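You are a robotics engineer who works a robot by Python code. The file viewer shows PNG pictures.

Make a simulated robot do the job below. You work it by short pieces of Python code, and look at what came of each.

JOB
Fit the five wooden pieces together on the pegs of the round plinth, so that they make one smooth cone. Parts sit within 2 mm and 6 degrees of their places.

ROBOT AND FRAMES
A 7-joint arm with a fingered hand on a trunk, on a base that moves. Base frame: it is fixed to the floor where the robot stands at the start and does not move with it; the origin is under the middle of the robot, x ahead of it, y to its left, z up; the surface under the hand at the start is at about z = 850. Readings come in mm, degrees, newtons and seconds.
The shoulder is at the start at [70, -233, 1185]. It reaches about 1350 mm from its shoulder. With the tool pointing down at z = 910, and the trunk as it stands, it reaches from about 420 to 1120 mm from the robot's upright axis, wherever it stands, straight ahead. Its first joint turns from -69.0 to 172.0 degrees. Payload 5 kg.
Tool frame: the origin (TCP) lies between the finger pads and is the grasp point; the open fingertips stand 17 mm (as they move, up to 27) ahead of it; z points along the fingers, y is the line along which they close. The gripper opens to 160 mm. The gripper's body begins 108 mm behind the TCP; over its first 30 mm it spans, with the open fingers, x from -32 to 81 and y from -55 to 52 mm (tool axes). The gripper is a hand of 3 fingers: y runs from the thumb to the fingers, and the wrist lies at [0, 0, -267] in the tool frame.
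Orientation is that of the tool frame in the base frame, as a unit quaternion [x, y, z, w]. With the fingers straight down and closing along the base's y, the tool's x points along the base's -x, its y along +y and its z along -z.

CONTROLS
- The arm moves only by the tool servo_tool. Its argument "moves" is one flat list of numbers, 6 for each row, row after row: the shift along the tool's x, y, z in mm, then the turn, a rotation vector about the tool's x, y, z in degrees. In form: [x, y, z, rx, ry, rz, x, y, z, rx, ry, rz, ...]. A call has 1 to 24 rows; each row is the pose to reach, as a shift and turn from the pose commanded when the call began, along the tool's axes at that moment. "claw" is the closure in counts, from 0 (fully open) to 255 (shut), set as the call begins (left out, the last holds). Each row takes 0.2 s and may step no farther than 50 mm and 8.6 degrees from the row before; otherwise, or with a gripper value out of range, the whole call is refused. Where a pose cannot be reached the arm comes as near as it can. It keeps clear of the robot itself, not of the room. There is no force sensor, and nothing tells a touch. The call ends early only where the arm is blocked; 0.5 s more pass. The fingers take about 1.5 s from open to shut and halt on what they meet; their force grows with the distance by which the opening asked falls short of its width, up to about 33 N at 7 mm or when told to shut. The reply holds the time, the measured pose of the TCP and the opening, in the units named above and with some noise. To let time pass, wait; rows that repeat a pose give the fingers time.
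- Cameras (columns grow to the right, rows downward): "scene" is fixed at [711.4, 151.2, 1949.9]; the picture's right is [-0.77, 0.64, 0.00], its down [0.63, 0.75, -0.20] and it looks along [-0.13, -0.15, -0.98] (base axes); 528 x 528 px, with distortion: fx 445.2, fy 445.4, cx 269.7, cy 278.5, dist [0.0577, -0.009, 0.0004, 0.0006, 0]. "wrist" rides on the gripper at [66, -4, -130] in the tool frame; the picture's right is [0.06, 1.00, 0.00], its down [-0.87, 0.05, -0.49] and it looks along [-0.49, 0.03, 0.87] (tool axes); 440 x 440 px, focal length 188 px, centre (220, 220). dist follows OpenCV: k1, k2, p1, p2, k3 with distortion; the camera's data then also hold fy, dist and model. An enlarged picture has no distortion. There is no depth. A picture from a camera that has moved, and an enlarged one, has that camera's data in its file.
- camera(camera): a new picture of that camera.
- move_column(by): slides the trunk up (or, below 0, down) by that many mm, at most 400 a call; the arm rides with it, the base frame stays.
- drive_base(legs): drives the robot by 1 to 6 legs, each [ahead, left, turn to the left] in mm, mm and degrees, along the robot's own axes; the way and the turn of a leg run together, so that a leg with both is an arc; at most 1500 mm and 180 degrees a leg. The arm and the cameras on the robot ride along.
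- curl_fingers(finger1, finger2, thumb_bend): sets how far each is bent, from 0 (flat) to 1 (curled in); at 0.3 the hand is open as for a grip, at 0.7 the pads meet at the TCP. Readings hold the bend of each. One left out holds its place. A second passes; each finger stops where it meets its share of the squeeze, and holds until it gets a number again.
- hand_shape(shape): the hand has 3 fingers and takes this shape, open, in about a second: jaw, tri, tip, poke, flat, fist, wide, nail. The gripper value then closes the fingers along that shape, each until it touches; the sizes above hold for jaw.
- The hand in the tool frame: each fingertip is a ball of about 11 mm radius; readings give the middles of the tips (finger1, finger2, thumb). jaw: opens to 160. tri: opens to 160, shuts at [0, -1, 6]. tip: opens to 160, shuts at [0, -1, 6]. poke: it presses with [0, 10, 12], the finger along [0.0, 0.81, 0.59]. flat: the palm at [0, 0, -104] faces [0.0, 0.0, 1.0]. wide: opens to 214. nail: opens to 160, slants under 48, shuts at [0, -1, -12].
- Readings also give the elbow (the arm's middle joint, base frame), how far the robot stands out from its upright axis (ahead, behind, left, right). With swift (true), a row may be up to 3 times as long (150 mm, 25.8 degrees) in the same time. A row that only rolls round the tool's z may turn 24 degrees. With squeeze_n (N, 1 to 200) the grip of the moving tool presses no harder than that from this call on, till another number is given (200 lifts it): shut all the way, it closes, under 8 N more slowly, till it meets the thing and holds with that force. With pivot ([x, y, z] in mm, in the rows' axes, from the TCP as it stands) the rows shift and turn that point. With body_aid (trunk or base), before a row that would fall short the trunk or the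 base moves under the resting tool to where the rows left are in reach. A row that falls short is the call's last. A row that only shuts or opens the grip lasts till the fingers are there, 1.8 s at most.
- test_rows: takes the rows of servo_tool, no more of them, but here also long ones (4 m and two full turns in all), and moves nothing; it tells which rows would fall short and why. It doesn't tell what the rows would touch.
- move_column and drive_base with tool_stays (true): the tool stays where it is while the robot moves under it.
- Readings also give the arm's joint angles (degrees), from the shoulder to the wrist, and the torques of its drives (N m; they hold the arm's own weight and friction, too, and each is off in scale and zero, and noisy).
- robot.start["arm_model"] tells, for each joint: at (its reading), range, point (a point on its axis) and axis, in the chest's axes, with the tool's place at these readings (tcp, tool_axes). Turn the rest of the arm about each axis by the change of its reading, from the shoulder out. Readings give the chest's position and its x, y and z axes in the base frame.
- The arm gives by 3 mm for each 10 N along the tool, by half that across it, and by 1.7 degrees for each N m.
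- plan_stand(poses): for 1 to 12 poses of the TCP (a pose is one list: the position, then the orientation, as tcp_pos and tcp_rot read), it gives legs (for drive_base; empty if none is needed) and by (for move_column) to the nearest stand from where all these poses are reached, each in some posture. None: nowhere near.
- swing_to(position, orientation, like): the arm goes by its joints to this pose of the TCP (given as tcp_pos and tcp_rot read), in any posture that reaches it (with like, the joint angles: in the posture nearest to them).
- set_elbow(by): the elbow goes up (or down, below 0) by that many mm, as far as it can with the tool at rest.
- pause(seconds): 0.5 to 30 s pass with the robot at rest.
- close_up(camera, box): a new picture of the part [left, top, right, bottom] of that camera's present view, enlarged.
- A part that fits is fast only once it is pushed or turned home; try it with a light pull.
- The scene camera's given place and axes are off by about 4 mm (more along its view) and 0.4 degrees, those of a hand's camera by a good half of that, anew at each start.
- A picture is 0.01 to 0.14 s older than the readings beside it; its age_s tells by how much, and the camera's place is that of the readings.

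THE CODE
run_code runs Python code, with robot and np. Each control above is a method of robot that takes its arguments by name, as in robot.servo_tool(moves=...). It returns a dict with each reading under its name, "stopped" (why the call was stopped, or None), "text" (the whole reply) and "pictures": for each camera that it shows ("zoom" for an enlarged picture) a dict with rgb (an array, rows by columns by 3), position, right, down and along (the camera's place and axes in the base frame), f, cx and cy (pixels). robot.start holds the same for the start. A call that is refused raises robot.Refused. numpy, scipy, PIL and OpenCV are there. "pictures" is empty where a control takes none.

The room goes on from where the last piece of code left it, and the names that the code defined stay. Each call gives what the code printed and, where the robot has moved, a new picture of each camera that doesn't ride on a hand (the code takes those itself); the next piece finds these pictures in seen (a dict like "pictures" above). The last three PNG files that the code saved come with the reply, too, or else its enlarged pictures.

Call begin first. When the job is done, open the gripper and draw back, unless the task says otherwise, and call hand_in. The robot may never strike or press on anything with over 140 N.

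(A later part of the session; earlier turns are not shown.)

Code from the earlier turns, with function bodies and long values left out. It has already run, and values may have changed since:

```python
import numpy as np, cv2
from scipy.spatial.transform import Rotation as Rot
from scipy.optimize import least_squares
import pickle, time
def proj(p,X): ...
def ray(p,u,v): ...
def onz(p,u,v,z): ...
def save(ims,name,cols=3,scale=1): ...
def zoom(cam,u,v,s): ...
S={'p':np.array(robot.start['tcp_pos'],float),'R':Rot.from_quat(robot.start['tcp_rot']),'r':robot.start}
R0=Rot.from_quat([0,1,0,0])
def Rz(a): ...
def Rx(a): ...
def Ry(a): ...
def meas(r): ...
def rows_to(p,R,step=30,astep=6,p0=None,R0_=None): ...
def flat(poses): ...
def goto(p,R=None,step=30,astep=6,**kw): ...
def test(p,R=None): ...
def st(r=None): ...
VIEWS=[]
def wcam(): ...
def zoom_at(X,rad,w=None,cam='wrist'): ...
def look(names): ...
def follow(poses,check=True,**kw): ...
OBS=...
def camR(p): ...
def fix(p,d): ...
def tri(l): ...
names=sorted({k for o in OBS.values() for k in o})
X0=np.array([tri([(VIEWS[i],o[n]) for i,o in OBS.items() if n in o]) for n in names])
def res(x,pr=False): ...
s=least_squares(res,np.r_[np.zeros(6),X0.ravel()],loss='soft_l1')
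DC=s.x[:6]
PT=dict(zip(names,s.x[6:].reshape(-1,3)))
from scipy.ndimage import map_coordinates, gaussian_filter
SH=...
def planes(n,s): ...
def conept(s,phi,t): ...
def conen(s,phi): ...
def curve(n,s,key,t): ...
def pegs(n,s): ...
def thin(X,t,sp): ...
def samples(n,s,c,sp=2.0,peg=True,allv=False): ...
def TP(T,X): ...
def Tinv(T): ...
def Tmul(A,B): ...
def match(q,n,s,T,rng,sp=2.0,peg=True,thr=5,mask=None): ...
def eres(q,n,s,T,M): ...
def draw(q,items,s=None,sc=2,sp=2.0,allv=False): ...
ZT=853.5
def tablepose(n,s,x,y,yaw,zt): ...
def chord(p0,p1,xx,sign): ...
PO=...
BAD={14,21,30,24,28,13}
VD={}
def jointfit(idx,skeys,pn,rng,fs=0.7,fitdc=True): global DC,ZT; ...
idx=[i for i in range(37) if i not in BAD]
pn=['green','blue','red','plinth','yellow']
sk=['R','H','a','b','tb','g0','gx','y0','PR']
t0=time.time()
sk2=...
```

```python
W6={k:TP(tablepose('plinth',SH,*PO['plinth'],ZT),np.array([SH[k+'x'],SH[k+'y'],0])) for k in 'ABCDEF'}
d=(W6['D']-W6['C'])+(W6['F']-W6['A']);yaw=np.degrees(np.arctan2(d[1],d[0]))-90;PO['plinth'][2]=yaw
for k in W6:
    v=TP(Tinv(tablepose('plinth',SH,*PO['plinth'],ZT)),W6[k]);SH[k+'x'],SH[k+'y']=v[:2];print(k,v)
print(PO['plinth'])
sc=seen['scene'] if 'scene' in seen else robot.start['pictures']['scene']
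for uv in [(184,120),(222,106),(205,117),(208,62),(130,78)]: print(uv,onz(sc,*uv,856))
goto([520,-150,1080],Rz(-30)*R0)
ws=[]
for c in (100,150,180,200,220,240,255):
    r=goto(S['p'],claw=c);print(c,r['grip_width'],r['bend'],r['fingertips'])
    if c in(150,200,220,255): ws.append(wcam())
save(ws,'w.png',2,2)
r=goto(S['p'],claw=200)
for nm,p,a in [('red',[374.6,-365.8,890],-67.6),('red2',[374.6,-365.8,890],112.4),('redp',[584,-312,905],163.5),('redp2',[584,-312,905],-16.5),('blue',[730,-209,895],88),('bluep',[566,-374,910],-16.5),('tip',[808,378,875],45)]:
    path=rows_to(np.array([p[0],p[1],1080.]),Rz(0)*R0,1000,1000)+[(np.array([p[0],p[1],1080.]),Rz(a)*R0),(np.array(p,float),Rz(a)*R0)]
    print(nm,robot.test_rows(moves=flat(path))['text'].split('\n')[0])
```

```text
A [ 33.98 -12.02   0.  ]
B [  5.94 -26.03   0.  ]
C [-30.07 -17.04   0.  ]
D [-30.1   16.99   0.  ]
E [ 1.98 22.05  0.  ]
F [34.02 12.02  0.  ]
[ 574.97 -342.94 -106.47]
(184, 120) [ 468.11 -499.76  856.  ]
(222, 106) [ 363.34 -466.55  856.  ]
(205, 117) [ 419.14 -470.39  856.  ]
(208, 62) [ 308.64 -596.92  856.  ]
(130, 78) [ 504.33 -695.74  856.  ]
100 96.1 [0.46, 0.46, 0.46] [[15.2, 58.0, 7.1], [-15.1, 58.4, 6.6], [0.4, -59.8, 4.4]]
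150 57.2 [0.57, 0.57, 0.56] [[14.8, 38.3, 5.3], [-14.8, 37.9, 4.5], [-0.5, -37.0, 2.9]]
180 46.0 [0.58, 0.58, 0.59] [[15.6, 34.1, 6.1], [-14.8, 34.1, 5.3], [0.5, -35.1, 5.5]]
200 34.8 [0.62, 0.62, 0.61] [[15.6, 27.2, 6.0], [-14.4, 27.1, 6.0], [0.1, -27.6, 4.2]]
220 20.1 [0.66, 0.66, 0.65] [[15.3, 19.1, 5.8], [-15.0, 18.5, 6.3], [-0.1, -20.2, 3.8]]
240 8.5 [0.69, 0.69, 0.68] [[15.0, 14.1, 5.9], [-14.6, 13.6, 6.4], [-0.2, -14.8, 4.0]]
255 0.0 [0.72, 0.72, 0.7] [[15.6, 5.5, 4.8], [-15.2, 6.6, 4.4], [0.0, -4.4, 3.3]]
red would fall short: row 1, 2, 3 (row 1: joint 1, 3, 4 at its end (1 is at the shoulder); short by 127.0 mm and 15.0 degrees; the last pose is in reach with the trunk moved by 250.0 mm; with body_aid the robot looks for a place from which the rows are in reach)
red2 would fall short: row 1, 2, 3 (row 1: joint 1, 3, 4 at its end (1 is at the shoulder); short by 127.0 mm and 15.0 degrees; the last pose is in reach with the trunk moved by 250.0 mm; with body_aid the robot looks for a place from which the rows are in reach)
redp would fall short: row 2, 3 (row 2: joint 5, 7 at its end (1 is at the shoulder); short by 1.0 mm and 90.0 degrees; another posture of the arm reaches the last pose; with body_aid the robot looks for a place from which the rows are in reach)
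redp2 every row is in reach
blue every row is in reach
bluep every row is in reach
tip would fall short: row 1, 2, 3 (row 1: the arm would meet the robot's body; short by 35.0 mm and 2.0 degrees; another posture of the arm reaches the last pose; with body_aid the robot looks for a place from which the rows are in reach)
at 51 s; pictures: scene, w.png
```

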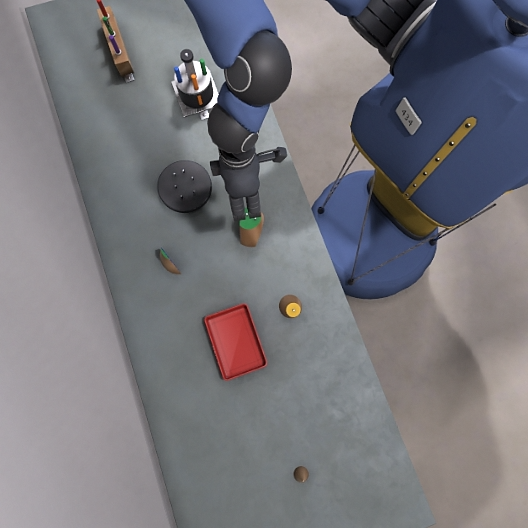

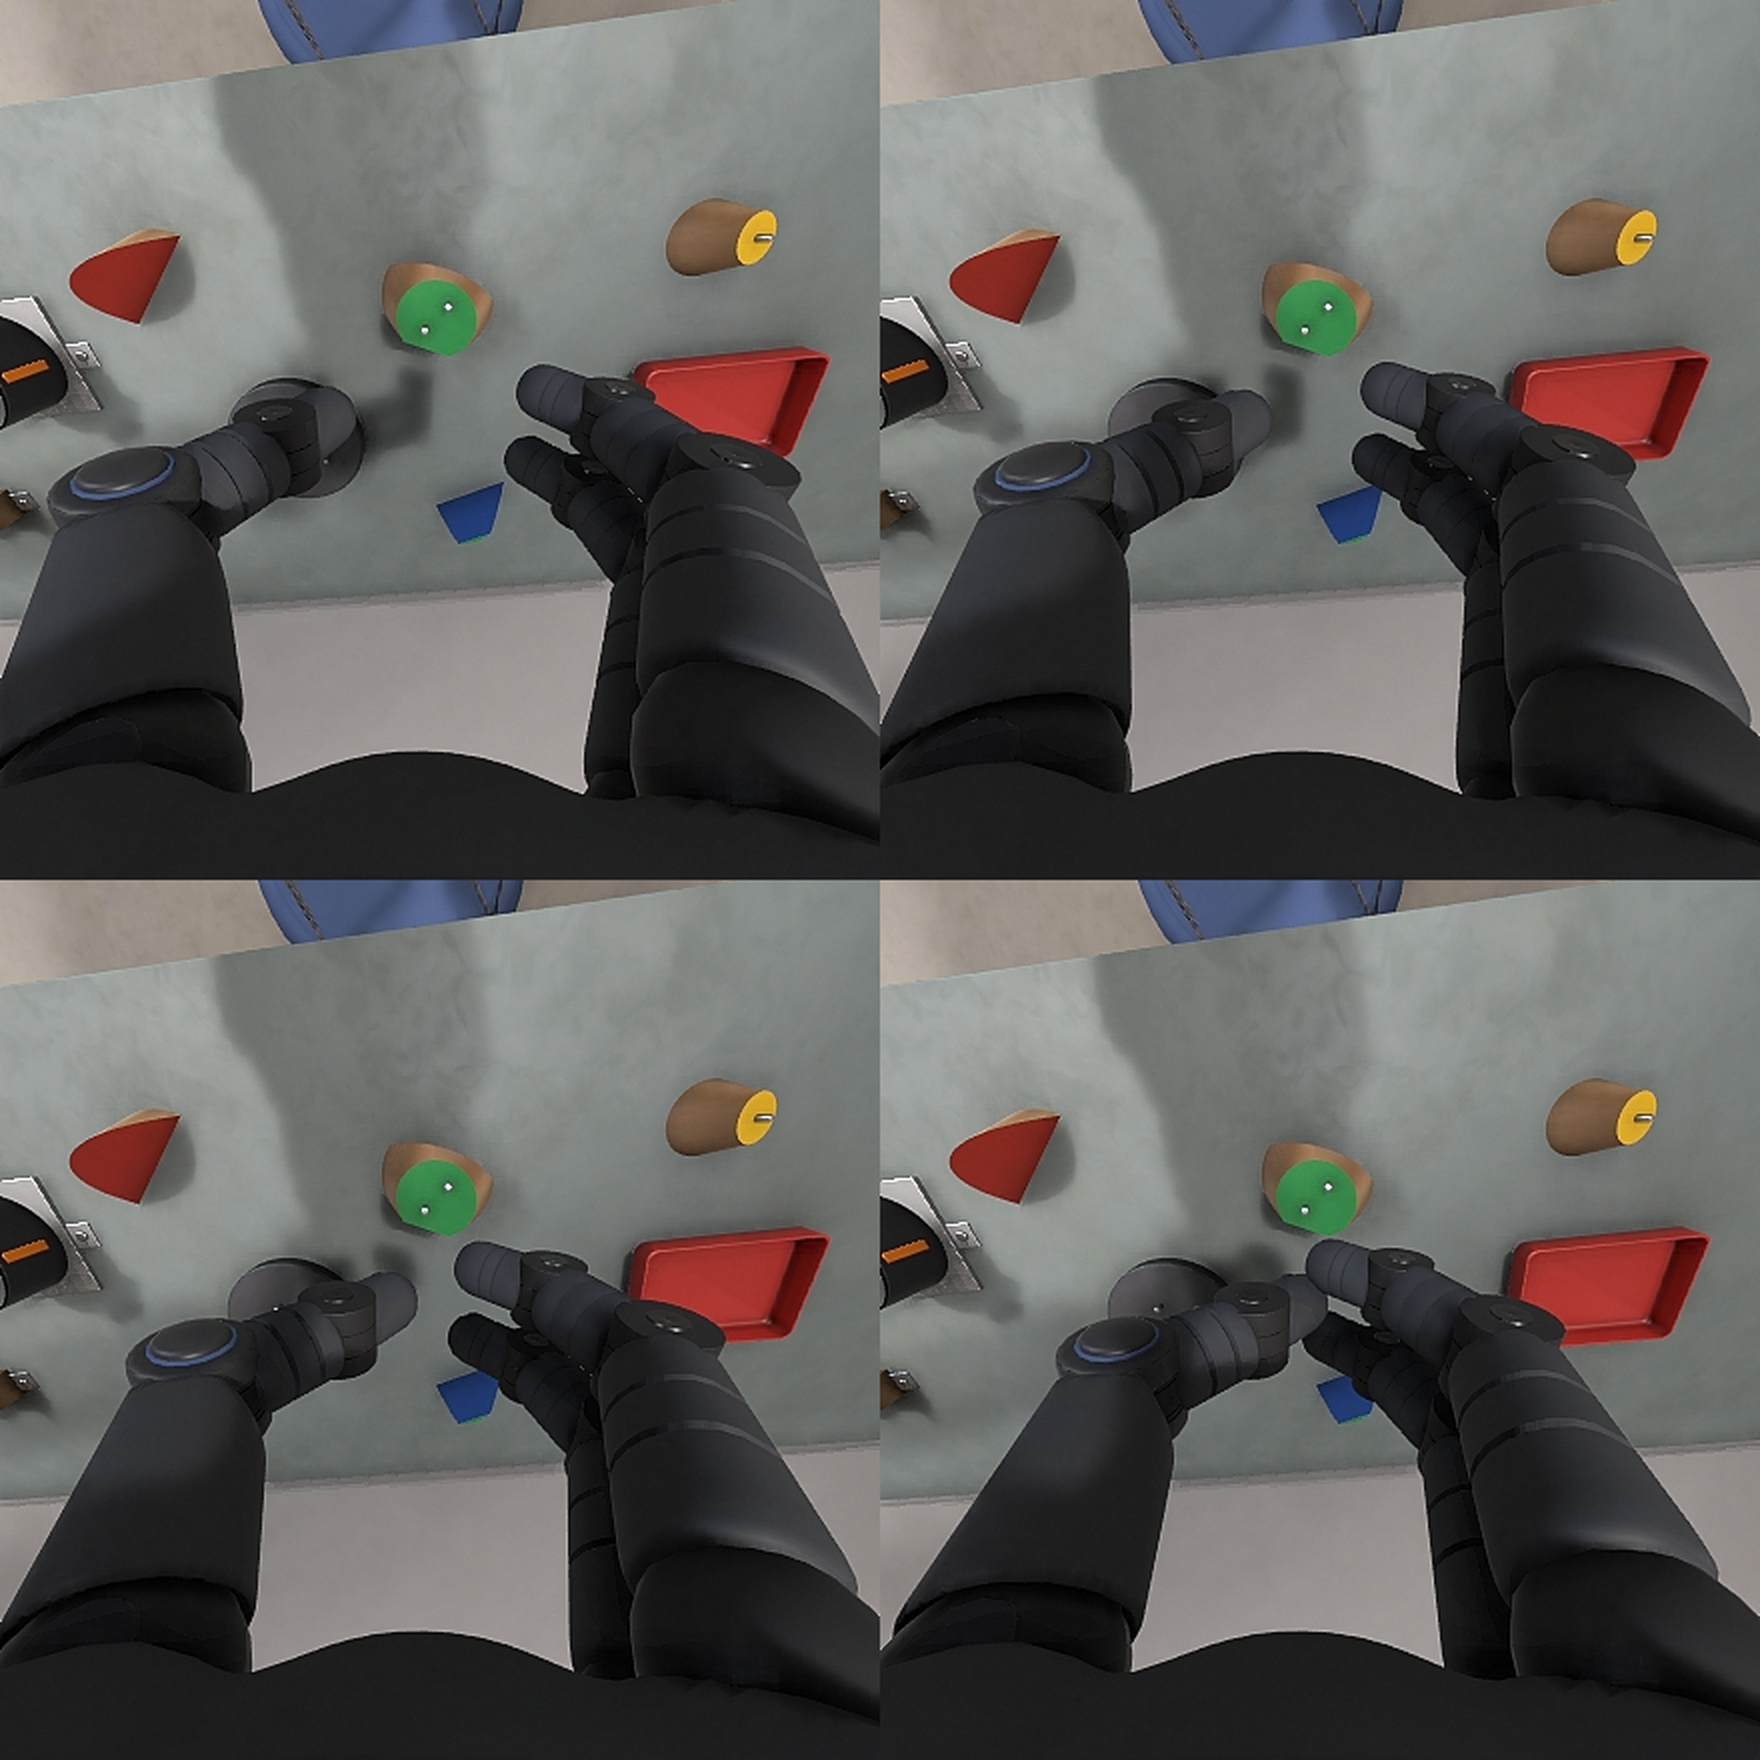

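```python
goto([600,-250,1060],R0)
r=robot.move_column(by=280,tool_stays=True);print(r['text']);S['r']=r;S['p'],S['R']=meas(r)
def tpath(pts):
    out=[];p0,Rp=S['p'],S['R']
    for p,R in pts:
        out+=rows_to(np.array(p,float),R,400,60,p0,Rp);p0,Rp=out[-1]
    return robot.test_rows(moves=flat(out))['text'].split('\n')[0]
for nm,p,a in [('red',[374.6,-365.8,890],-67.6),('red2',[374.6,-365.8,890],112.4),('redp',[584,-312,905],163.5),('redp2',[584,-312,905],-16.5),('blue',[730,-209,895],-92),('blue',[730,-209,895],88),('bluep',[566,-374,910],-16.5),('tip',[808,378,875],45)]:
    print(nm,tpath([([p[0],p[1],1030.],Rz(a)*R0),(p,Rz(a)*R0)]))
```

```text
t: 57.9
tcp_pos: [598.5, -249.8, 1058.0]
tcp_rot: [-0.002, 1.0, -0.001, -0.003]
grip_width: 34.4
shape: jaw
bend: [0.61, 0.62, 0.61]
fingertips: [[15.6, 27.6, 6.0], [-14.6, 27.8, 6.3], [-0.2, -29.0, 4.8]]
joint angles: [116.5, 42.5, -132.2, 126.9, -60.4, 1.9, 77.7]
joint torques: [44.11, -2.59, 9.69, 0.69, -0.26, -0.23, -0.02]
elbow: [468.7, -590.9, 1632.0]
trunk travel left (down, up): [-855.0, 85.0]
robot x, y, heading: [-0.3, -2.3, 0.0]
stands out: [656.0, 280.0, 280.0, 696.0]
chest position: [6.1, -5.1, 1461.9]
chest axes: [[1.0, 0.0, -0.0041], [0.0, 1.0, 0.0041], [0.0041, -0.0041, 1.0]]
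red would fall short: row 2, 3 (row 2: joint 3, 4 at its end (1 is at the shoulder); short by 65.0 mm and 16.0 degrees; another posture of the arm reaches the last pose; with body_aid the robot looks for a place from which the rows are in reach)
red2 would fall short: row 2, 3 (row 2: joint 3, 4 at its end (1 is at the shoulder); short by 65.0 mm and 28.0 degrees; another posture of the arm reaches the last pose; with body_aid the robot looks for a place from which the rows are in reach)
redp every row is in reach
redp2 every row is in reach
blue every row is in reach
blue every row is in reach
bluep every row is in reach
tip would fall short: row 3 (row 3: joint 2, 5 at its end (1 is at the shoulder); short by 97.0 mm and 0.0 degrees; the last pose is in reach with the trunk moved by -150.0 mm; with body_aid the robot looks for a place from which the rows are in reach)
at 58 s; pictures: scene
```

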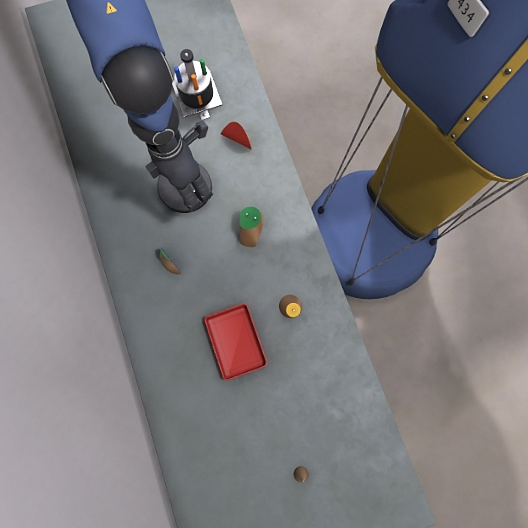

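```python
r=goto([620,-420,1080],Rz(150)*R0,claw=0);st()
w=wcam()
im=cv2.resize(w['rgb'],None,fx=3,fy=3,interpolation=cv2.INTER_CUBIC)
t=np.linspace(0,2*np.pi,60)
for u in proj(w,np.c_[-150+280*np.cos(t),280*np.sin(t),0*t]): cv2.circle(im,(int(u[0]*3),int(u[1]*3)),2,(255,0,0),-1)
save([im],'w.png')
print(robot.plan_stand(poses=[[374.6,-365.8,1030]+list((Rz(112)*R0).as_quat()),[374.6,-365.8,885]+list((Rz(112)*R0).as_quat())])['text'])
```

```text
pos [ 620.8 -420.8 1080.5] err [ 0.8 -0.8  0.5] rerr [ 0.3  -0.2  -0.27] w 159.2 q [117.2, 61.7, -128.8, 120.3, -71.1, 3.3, -94.9]
legs: [[-75.0, 0.0, 0.0]]
by: 0.0
at 64 s; pictures: scene, w.png
```

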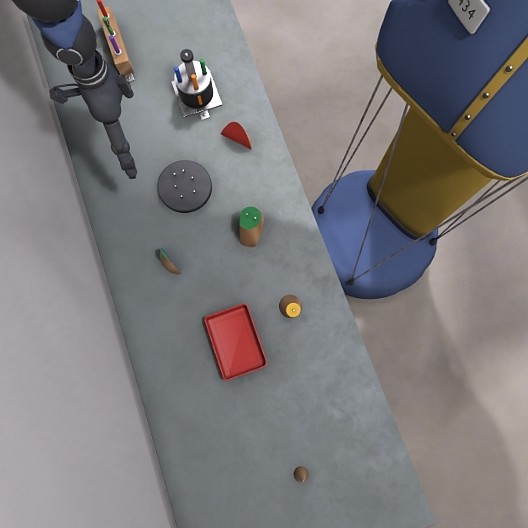

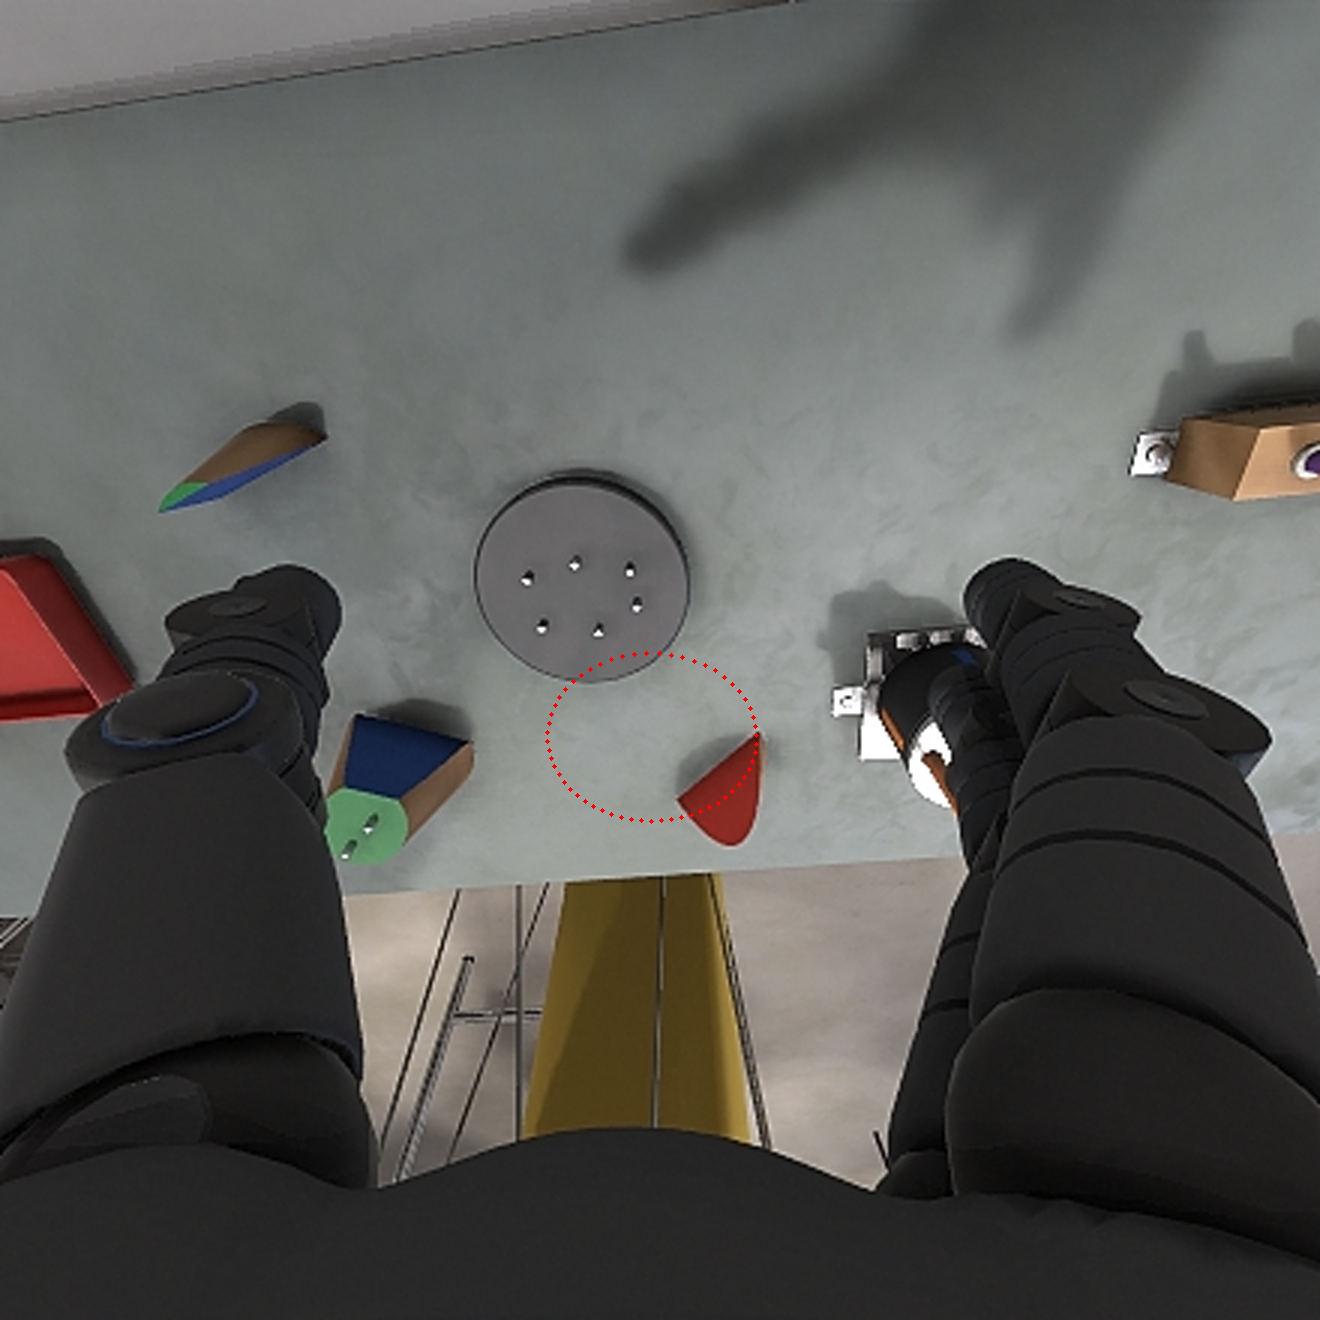

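```python
goto([720,-280,1060],Rz(110)*R0)
r=robot.drive_base(legs=[[-150,0,0]]);print(r['text']);S['r']=r;S['p'],S['R']=meas(r)
for nm,p,a in [('red',[374.6,-365.8,890],-67.6),('red2',[374.6,-365.8,890],112.4),('redp',[584,-312,905],163.5),('redp2',[584,-312,905],-16.5),('blue',[730,-209,895],-92),('blue',[730,-209,895],88),('bluep',[566,-374,910],-16.5)]:
    print(nm,tpath([(S['p'],Rz(40)*R0),([p[0],p[1],1030.],Rz(a)*R0),(p,Rz(a)*R0)]))
def fitpose(qs,n,T,dof='xyzabc',rngs=(8,5,3,2),prior=(3,3),mask=None,peg=True,sp=1.5,verbose=False,ctr=None):
    # T: piece->world guess; returns refined pose, median px residual, count, 1-sigma
    T0=T;ctr=np.array(ctr if ctr is not None else CTR[n],float);c0=TP(T0,ctr)
    ii=['xyzabc'.index(k) for k in dof];x=np.zeros(6)
    def mk(x):
        Rr=Rot.from_rotvec(np.radians(x[3:]))*T0[1];return (c0+x[:3]-Rr.apply(ctr),Rr)
    W=np.r_[[1/prior[0]]*3,[1/prior[1]]*3][ii]
    for rng in rngs:
        Ms=[match(q,n,SH,mk(x),rng,sp,peg,mask=mask) for q in qs];fs=max(0.5,rng/4)
        f=lambda x:np.concatenate([eres(q,n,SH,mk(x),M) for q,M in zip(qs,Ms)])
        for it in range(4):
            r0=f(x);J=np.array([(f(x+1e-4*np.eye(6)[i])-r0)/1e-4 for i in ii]).T;w=1/(1+(r0/fs)**2)
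            Hh=J.T@(J*w[:,None])+np.diag(W**2*4);x[ii]-=np.linalg.solve(Hh,J.T@(w*r0)+4*W**2*x[ii])
    sig=np.sqrt(np.diag(np.linalg.inv(Hh)))
    if verbose: print(n,'d',x,'med',np.median(abs(r0)).round(2),'n',len(r0),'inl',(abs(r0)<0.8).mean().round(2),'sig',sig)
    return mk(x)
CTR=dict(plinth=[0,0,0],red=[-30,0,0],blue=[34,0,0],green=[4,0,0],yellow=[0,0,82],tip=[0,0,123.5])
TW={n:tablepose(n,SH,*PO[n],ZT) for n in PO}
def show(n,T):
    up=T[1].apply([0,0,1]);ex=T[1].apply([1,0,0])
    print(n,'at',TP(T,np.array(CTR[n],float)),'yaw %.2f'%np.degrees(np.arctan2(ex[1],ex[0])),'lean',np.degrees(up[:2]))
w,o=look(['plinth','red','green'])
ims=[]
for z in o:
    q=fix(z,DC);n=z['name'];T=fitpose([q],n,TW[n],'xyzc',rngs=(16,10,6,3,2),verbose=True);ims.append(draw(q,[(n,T)],sc=1,sp=4))
save(ims,'a.png')
```

```text
t: 67.7
tcp_pos: [566.3, -281.2, 1061.3]
tcp_rot: [0.818, -0.575, 0.003, -0.003]
grip_width: 159.2
shape: jaw
bend: [0.3, 0.3, 0.29]
fingertips: [[15.4, 90.5, 6.6], [-15.7, 90.3, 5.6], [0.0, -91.8, 5.7]]
joint angles: [108.2, 44.1, -121.4, 110.4, -68.1, 5.2, -46.1]
joint torques: [48.84, -1.62, 11.97, -0.03, -0.11, -0.27, 0.0]
elbow: [326.8, -600.0, 1580.3]
trunk travel left (down, up): [-855.0, 85.0]
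robot x, y, heading: [-151.7, 2.4, -0.3]
stands out: [822.0, 280.0, 280.0, 704.0]
chest position: [-146.1, -7.0, 1464.0]
chest axes: [[1.0, -0.0029, -0.0034], [0.0029, 1.0, 0.0044], [0.0034, -0.0044, 1.0]]
red every row is in reach
red2 every row is in reach
redp every row is in reach
redp2 every row is in reach
blue would fall short: row 5, 6 (row 5: joint 3, 7 at its end (1 is at the shoulder); short by 5.0 mm and 28.0 degrees; another posture of the arm reaches the last pose; with body_aid the robot looks for a place from which the rows are in reach)
blue every row is in reach
bluep every row is in reach
plinth d [-1.32 -0.92 -0.42  0.    0.   -0.02] med 0.14 n 301 inl 0.88 sig [0.04 0.04 0.14 0.14]
red d [-1.36 -0.9  -0.51  0.    0.   -0.04] med 0.07 n 188 inl 0.92 sig [0.18 0.05 0.25 0.1 ]
green d [-1.28 -0.94 -0.2   0.    0.   -0.02] med 0.15 n 423 inl 0.95 sig [0.05 0.11 0.15 0.07]
at 68 s; pictures: scene, a.png
```

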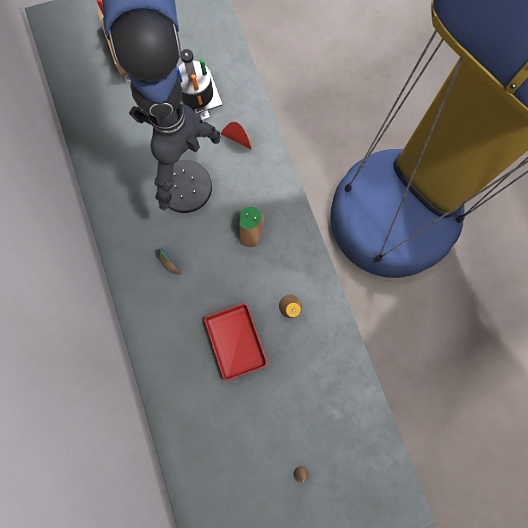

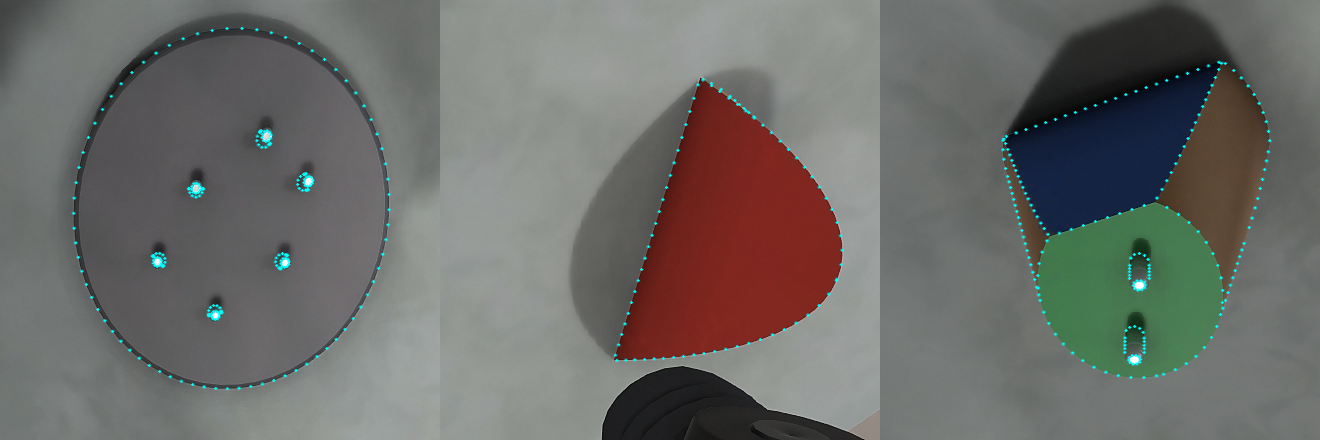

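```python
l=[Tmul(Tinv(v['tcp']),(v['position'],Rot.from_matrix(camR(v)))) for v in VIEWS]
TC=(np.mean([x[0] for x in l],0),Rot.concatenate([x[1] for x in l]).mean());print(TC[0],TC[1].as_matrix().round(4).tolist())
def toolof(w): return Tmul((w['position'],Rot.from_matrix(camR(w))),Tinv(TC))
def settle(p,R,n=3,tol=0.35,atol=0.2,**kw):
    for i in range(n):
        pm,Rm=toolof(wcam());e=np.array(p)-pm;er=R*Rm.inv()
        if np.linalg.norm(e)<tol and np.degrees(er.magnitude())<atol: break
        follow([(S['p']+e,er*S['R'])]*2,**kw)
    pm,Rm=toolof(wcam());print('settle',i,pm-np.array(p),np.degrees((Rm*R.inv()).as_rotvec()))
def rel(p,R=None,step=10,astep=4,**kw):
    # move the measured tool to p,R keeping the present command bias
    pm,Rm=toolof(wcam());R=Rm if R is None else R
    return goto(S['p']+np.array(p)-pm,R*Rm.inv()*S['R'],step,astep,**kw)
def shot(n,T,rad=None,ctr=None):
    c={'red':([-28,0,25],58),'blue':([32,0,30],55),'green':([0,0,55],65),'yellow':([0,0,100],42),'tip':([0,0,148],38),'plinth':([0,0,0],78)}[n]
    z=zoom_at(TP(T,np.array(ctr if ctr is not None else c[0],float)),rad or c[1]);q=fix(z,DC);q['tool']=toolof(z);q['raw']=z;return q
G={}
G['red']=(np.array([-32,0,37.5]),Rz(-90)*R0)
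Tg=Tmul(TW['red'],G['red']);print(Tg[0],Tg[1].apply([0,1,0]))
goto([500,-290,1050],Rz(20)*R0,claw=140)
goto([Tg[0][0],Tg[0][1],1030],Tg[1]);goto(Tg[0]+[0,0,70],Tg[1],step=15);settle(Tg[0]+[0,0,70],Tg[1]);st()
q=shot('red',TW['red']);T=fitpose([q],'red',TW['red'],'xyzc',rngs=(12,8,5,3,2),verbose=True)
save([draw(q,[('red',T)],sp=4),cv2.resize(wcam()['rgb'],None,fx=2,fy=2)],'a.png')
```

```text
[  65.56   -3.9  -128.68] [[0.0619, -0.8694, -0.4902], [0.9981, 0.0538, 0.0306], [-0.0002, -0.4912, 0.8711]]
[ 374.65 -365.8   891.01] [0.92 0.38 0.  ]
settle 2 [ 1.83 -0.95 -0.07] [-0.02 -0.02  0.02]
pos [ 375.3 -366.7  960.1] err [ 0.36 -0.62  0.06] rerr [ 0.14  0.22 -0.21] w 72.4 q [95.5, 63.3, -118.1, 128.8, -70.2, -12.5, 130.2]
numpy/_core/fromnumeric.py:3860: RuntimeWarning: Mean of empty slice.
  return _methods._mean(a, axis=axis, dtype=dtype,
numpy/_core/_methods.py:144: RuntimeWarning: invalid value encountered in scalar divide
  ret = ret.dtype.type(ret / rcount)
code14:20: RuntimeWarning: Mean of empty slice.
  if verbose: print(n,'d',x,'med',np.median(abs(r0)).round(2),'n',len(r0),'inl',(abs(r0)<0.8).mean().round(2),'sig',sig)
red d [0. 0. 0. 0. 0. 0.] med nan n 0 inl nan sig [1.5 1.5 1.5 1.5]
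at 79 s; pictures: scene, a.png
```

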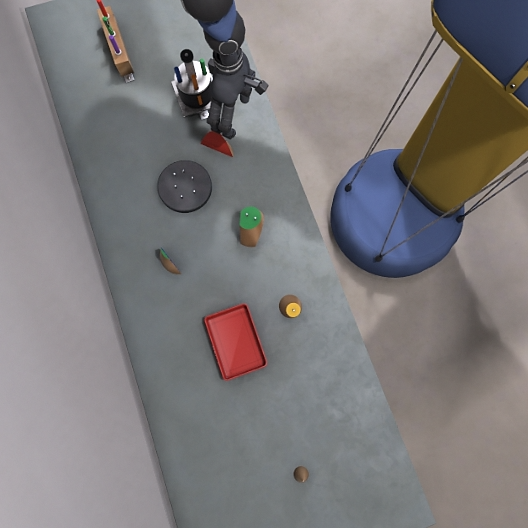

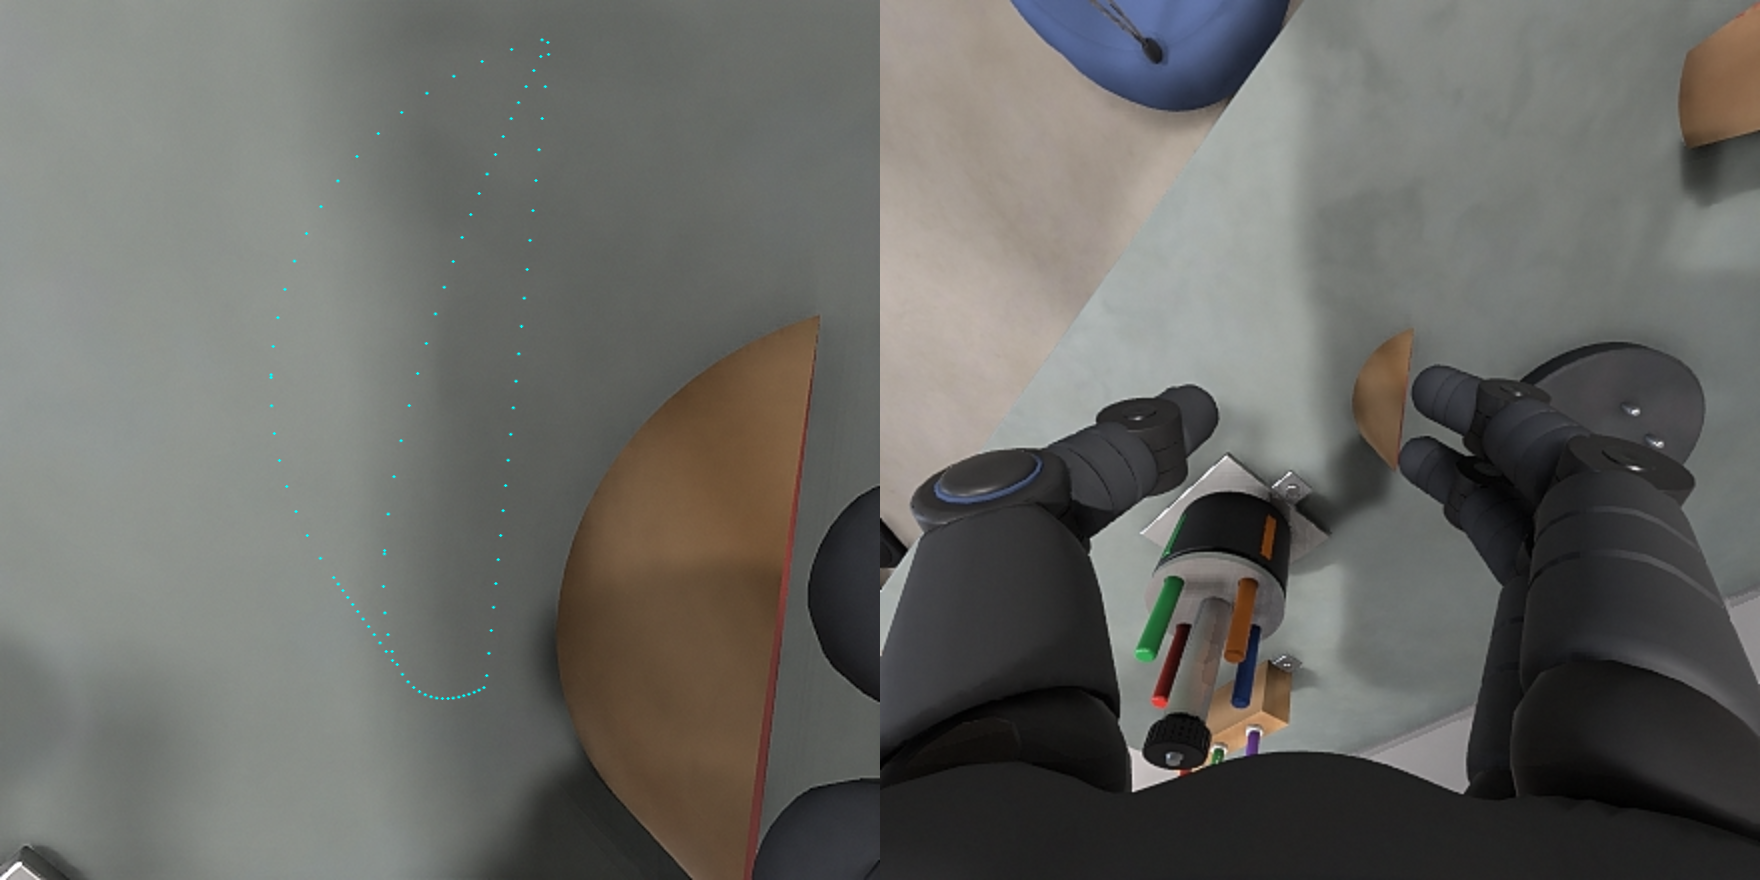

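```python
w=fix(wcam(),DC)
c1=onz(w,(1413-880)/2,329/2,ZT);print(c1)
old=TP(TW['red'],np.array([-13.95,48,0]));print(old)
T=(TW['red'][0]+c1-old,TW['red'][1])
robot.pause(seconds=1)
q=shot('red',T);T=fitpose([q],'red',T,'xyc',rngs=(30,20,12,8,5,3,2),verbose=True,prior=(10,10));show('red',T)
zs=zoom('scene',215,143,88)
save([draw(q,[('red',T)],sp=4),draw(zs,[('red',T)],sp=4)],'a.png')
a=robot.start['pictures']['scene']['rgb'];b=robot.camera(camera='scene')['pictures']['scene']['rgb']
save([a,b,np.abs(a.astype(int)-b).clip(0,85).astype(np.uint8)*3],'b.png')
```

```text
[ 425.26 -330.01  853.51]
[ 373.02 -314.54  853.51]
red d [3.65 1.45 0.   0.   0.   3.5 ] med 0.16 n 88 inl 1.0 sig [0.89 1.62 3.48]
red at [ 432.39 -379.05  853.51] yaw 25.94 lean [0. 0.]
at 80 s; pictures: scene, b.png
```

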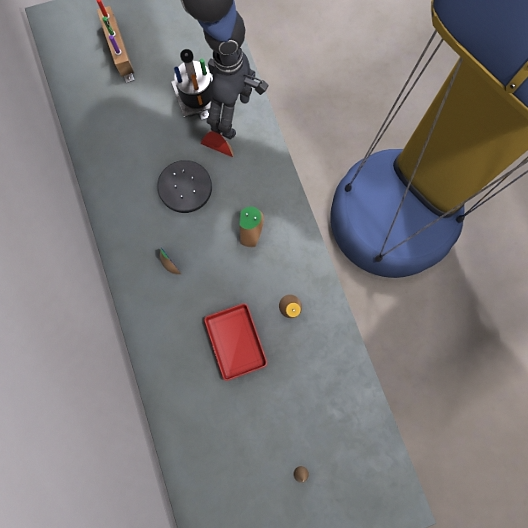

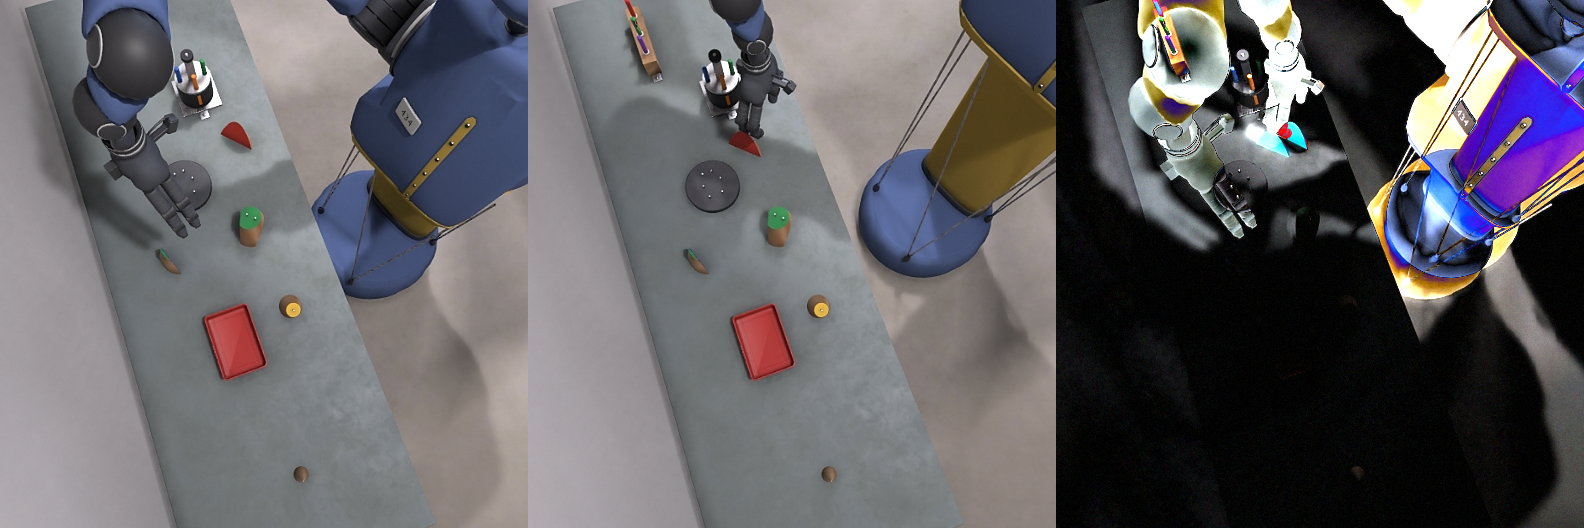

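```python
_save=save;NS=[0]
def save(ims,name='a',cols=3,scale=1):
    NS[0]+=1;_save(ims,'p%03d_%s.png'%(NS[0],name.replace('.png','')),cols,scale)
TW['red']=T
Tg=Tmul(TW['red'],G['red'])
goto(Tg[0]+[0,0,70],Tg[1],step=10);robot.pause(seconds=0.5);st()
q=shot('red',TW['red']);T=fitpose([q],'red',TW['red'],'xyzc',rngs=(20,12,8,5,3,2),verbose=True,prior=(10,10));show('red',T)
save([draw(q,[('red',T)],sp=4),cv2.resize(wcam()['rgb'],None,fx=2,fy=2)],'a')
```

```text
pos [ 433.5 -380.9  961. ] err [ 2.91 -0.98 -0.01] rerr [ 0.34  0.33 -0.2 ] w 72.4 q [94.0, 61.4, -116.0, 121.0, -69.7, -9.7, 121.5]
red d [-0.96  0.74 -1.03  0.    0.    0.55] med 0.09 n 256 inl 0.98 sig [0.04 0.08 0.2  0.06]
red at [ 431.43 -378.3   852.48] yaw 26.49 lean [0. 0.]
at 83 s; pictures: scene, p001_a.png
```

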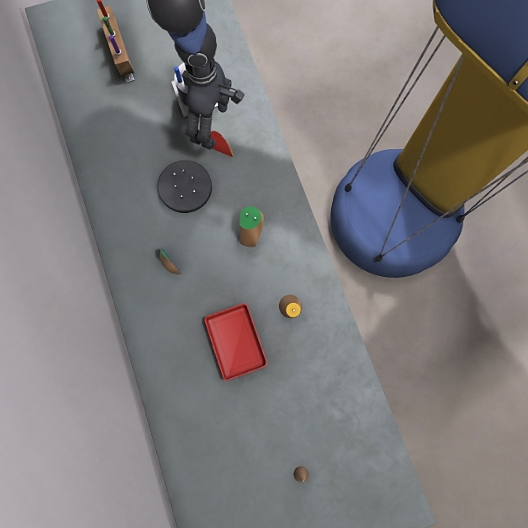

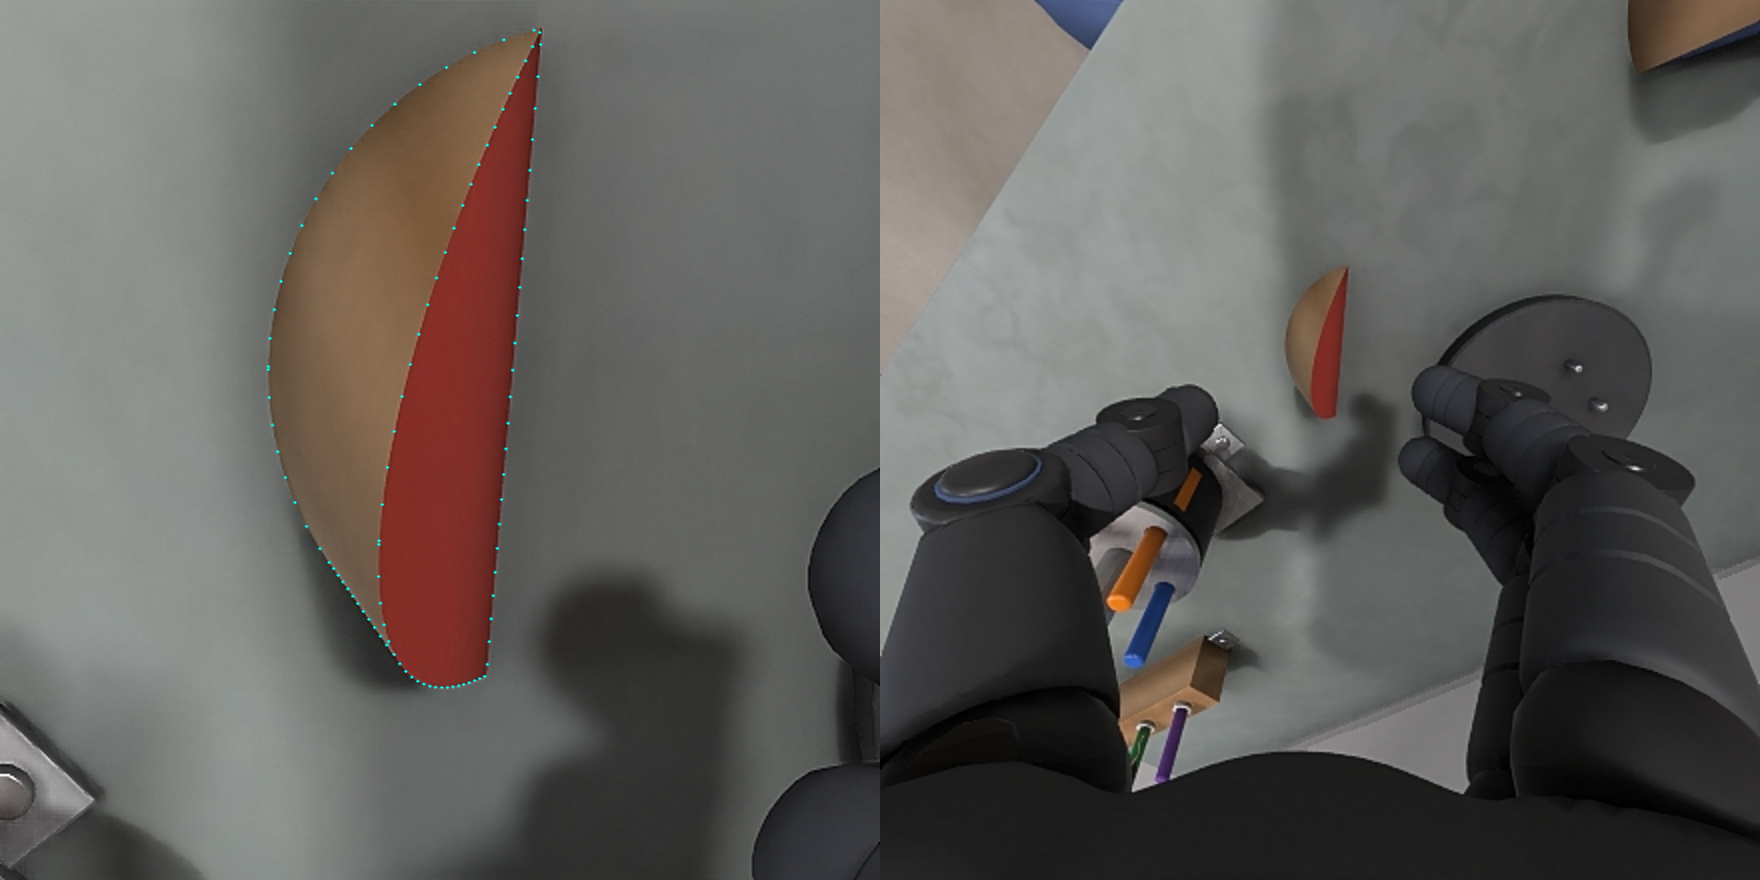

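```python
TW['red']=T
def err(p,R):
    pm,Rm=toolof(wcam());return pm-np.array(p),np.degrees((Rm*R.inv()).as_rotvec())
Tg=Tmul(TW['red'],G['red'])
rel(Tg[0]+[0,0,45],Tg[1],claw=170);print(err(Tg[0]+[0,0,45],Tg[1]))
q=shot('red',TW['red']);T=fitpose([q],'red',TW['red'],'xyzc',rngs=(12,8,5,3,2),verbose=True)
assert np.linalg.norm(T[0]-TW['red'][0])<4
rel(Tg[0],Tg[1],step=6);print(err(*Tg));st()
for i in range(4):
    robot.pause(seconds=0.5);print('pause',err(*Tg))
for i in range(3):
    e,er=err(*Tg);follow([(S['p']-0.6*e,Rot.from_rotvec(-0.6*np.radians(er))*S['R'])]*2);print(err(*Tg),S['p']-Tg[0])
q=shot('red',TW['red']);T=fitpose([q],'red',TW['red'],'xyzc',rngs=(8,5,3,2),verbose=True);show('red',T)
print(S['r']['fingertips'])
save([draw(q,[('red',T)],sp=4),cv2.resize(wcam()['rgb'],None,fx=2,fy=2)],'a')
```

```text
(array([-1.24, -0.76, -0.36]), array([-0.23,  0.04,  0.37]))
red d [-0.35 -1.23  0.5   0.    0.    0.01] med 0.09 n 256 inl 0.99 sig [0.05 0.08 0.18 0.05]
(array([ 0.23, -0.28,  1.17]), array([ 0.3 , -0.06, -0.19]))
pos [ 430.9 -379.7  890.9] err [ 1.15 -0.31 -0.41] rerr [0.09 0.21 0.15] w 53.2 q [89.7, 59.7, -119.0, 117.8, -63.6, -13.6, 118.6]
pause (array([ 0.3 , -0.14,  1.7 ]), array([ 0.32, -0.13, -0.19]))
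pause (array([ 0.29, -0.16,  1.6 ]), array([ 0.31, -0.13, -0.19]))
pause (array([ 0.3 , -0.16,  1.6 ]), array([ 0.31, -0.13, -0.19]))
pause (array([ 0.3 , -0.15,  1.6 ]), array([ 0.31, -0.13, -0.19]))
(array([0.4 , 0.21, 0.6 ]), array([ 0.3 , -0.27, -0.2 ])) [-0.07 -0.11  0.37]
(array([ 1.14, -0.06,  0.21]), array([-0.06,  0.16, -0.3 ])) [-0.31 -0.23  0.01]
(array([-0.04, -0.08,  0.83]), array([-0.26, -0.23,  0.25])) [-0.99 -0.2  -0.11]
red d [-0.19 -0.19  2.18  0.    0.   -0.07] med 0.1 n 251 inl 0.99 sig [0.04 0.08 0.13 0.05]
red at [ 431.24 -378.49  854.66] yaw 26.42 lean [0. 0.]
[[15.4, 36.9, 6.4], [-15.1, 37.4, 6.1], [0.2, -39.5, 4.8]]
at 90 s; pictures: scene, p002_a.png
```

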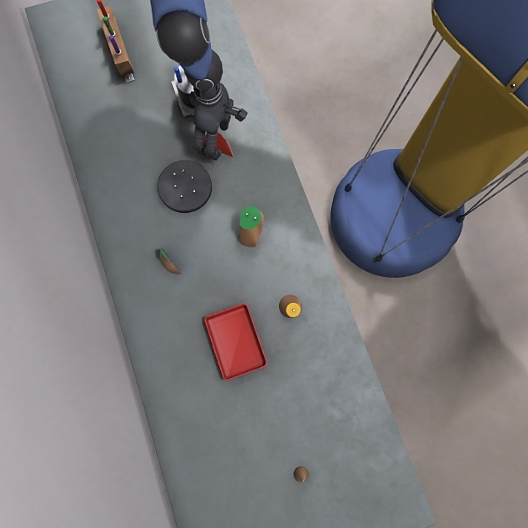

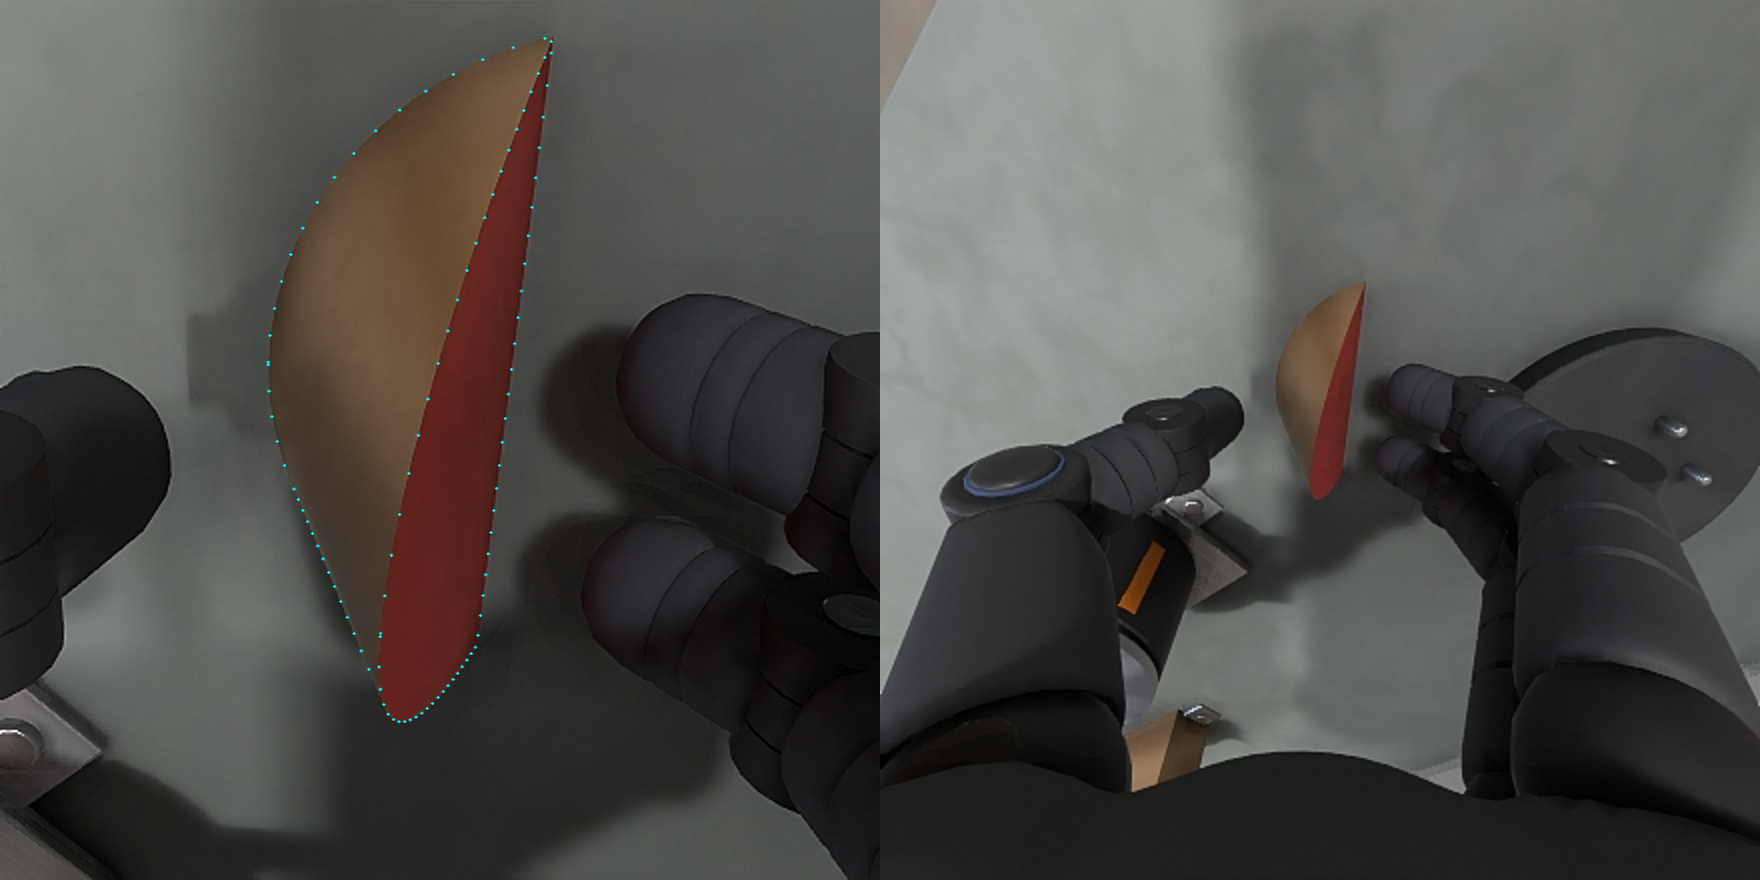

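```python
TW['red']=T
def hold(**kw): return follow([(S['p'],S['R'])],**kw)
r=hold(claw=205,squeeze_n=12);print(r['grip_width'],r['fingertips'])
r=hold(claw=255,squeeze_n=12);print(r['grip_width'],r['fingertips'])
r=robot.pause(seconds=0.5);print(r['grip_width'],r['fingertips'])
q=shot('red',TW['red']);T=fitpose([q],'red',TW['red'],rngs=(12,8,5,3,2),verbose=True);show('red',T)
a=draw(q,[('red',T)],sp=4)
IH=Tmul(Tinv(q['tool']),T)
r=goto(S['p']+[0,0,30],step=5);print(r['grip_width'],r['fingertips'])
def inhand(n,verbose=True,rngs=(10,6,4,2.5,2)):
    global IH
    Tt=toolof(wcam());T=Tmul(Tt,IH);q=shot(n,T);T=fitpose([q],n,T,rngs=rngs,verbose=verbose);IH=Tmul(Tinv(q['tool']),T);return q,T
q,T=inhand('red');show('red',T)
save([a,draw(q,[('red',T)],sp=4)],'a')
```

```text
31.2 [[14.6, 25.0, 6.3], [-15.1, 24.8, 5.8], [0.0, -25.3, 3.7]]
16.6 [[14.0, 17.8, 5.4], [-15.0, 17.4, 6.2], [-1.1, -19.3, 4.4]]
16.3 [[14.0, 17.8, 5.4], [-15.0, 17.4, 6.2], [-1.1, -19.3, 4.4]]
red d [-0.8  -0.32  0.17 -0.27  0.54  0.12] med 0.08 n 203 inl 0.97 sig [0.05 0.08 0.19 0.21 0.09 0.08]
red at [ 430.43 -378.81  854.84] yaw 26.54 lean [0.54 0.27]
16.3 [[14.0, 17.8, 5.4], [-15.0, 17.4, 6.2], [-1.1, -19.3, 4.4]]
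red d [ 0.    0.03 -0.15  0.11  0.12  0.06] med 0.1 n 203 inl 0.94 sig [0.06 0.08 0.22 0.24 0.1  0.09]
red at [ 431.36 -379.01  884.18] yaw 26.66 lean [0.67 0.26]
at 95 s; pictures: scene, p003_a.png
```

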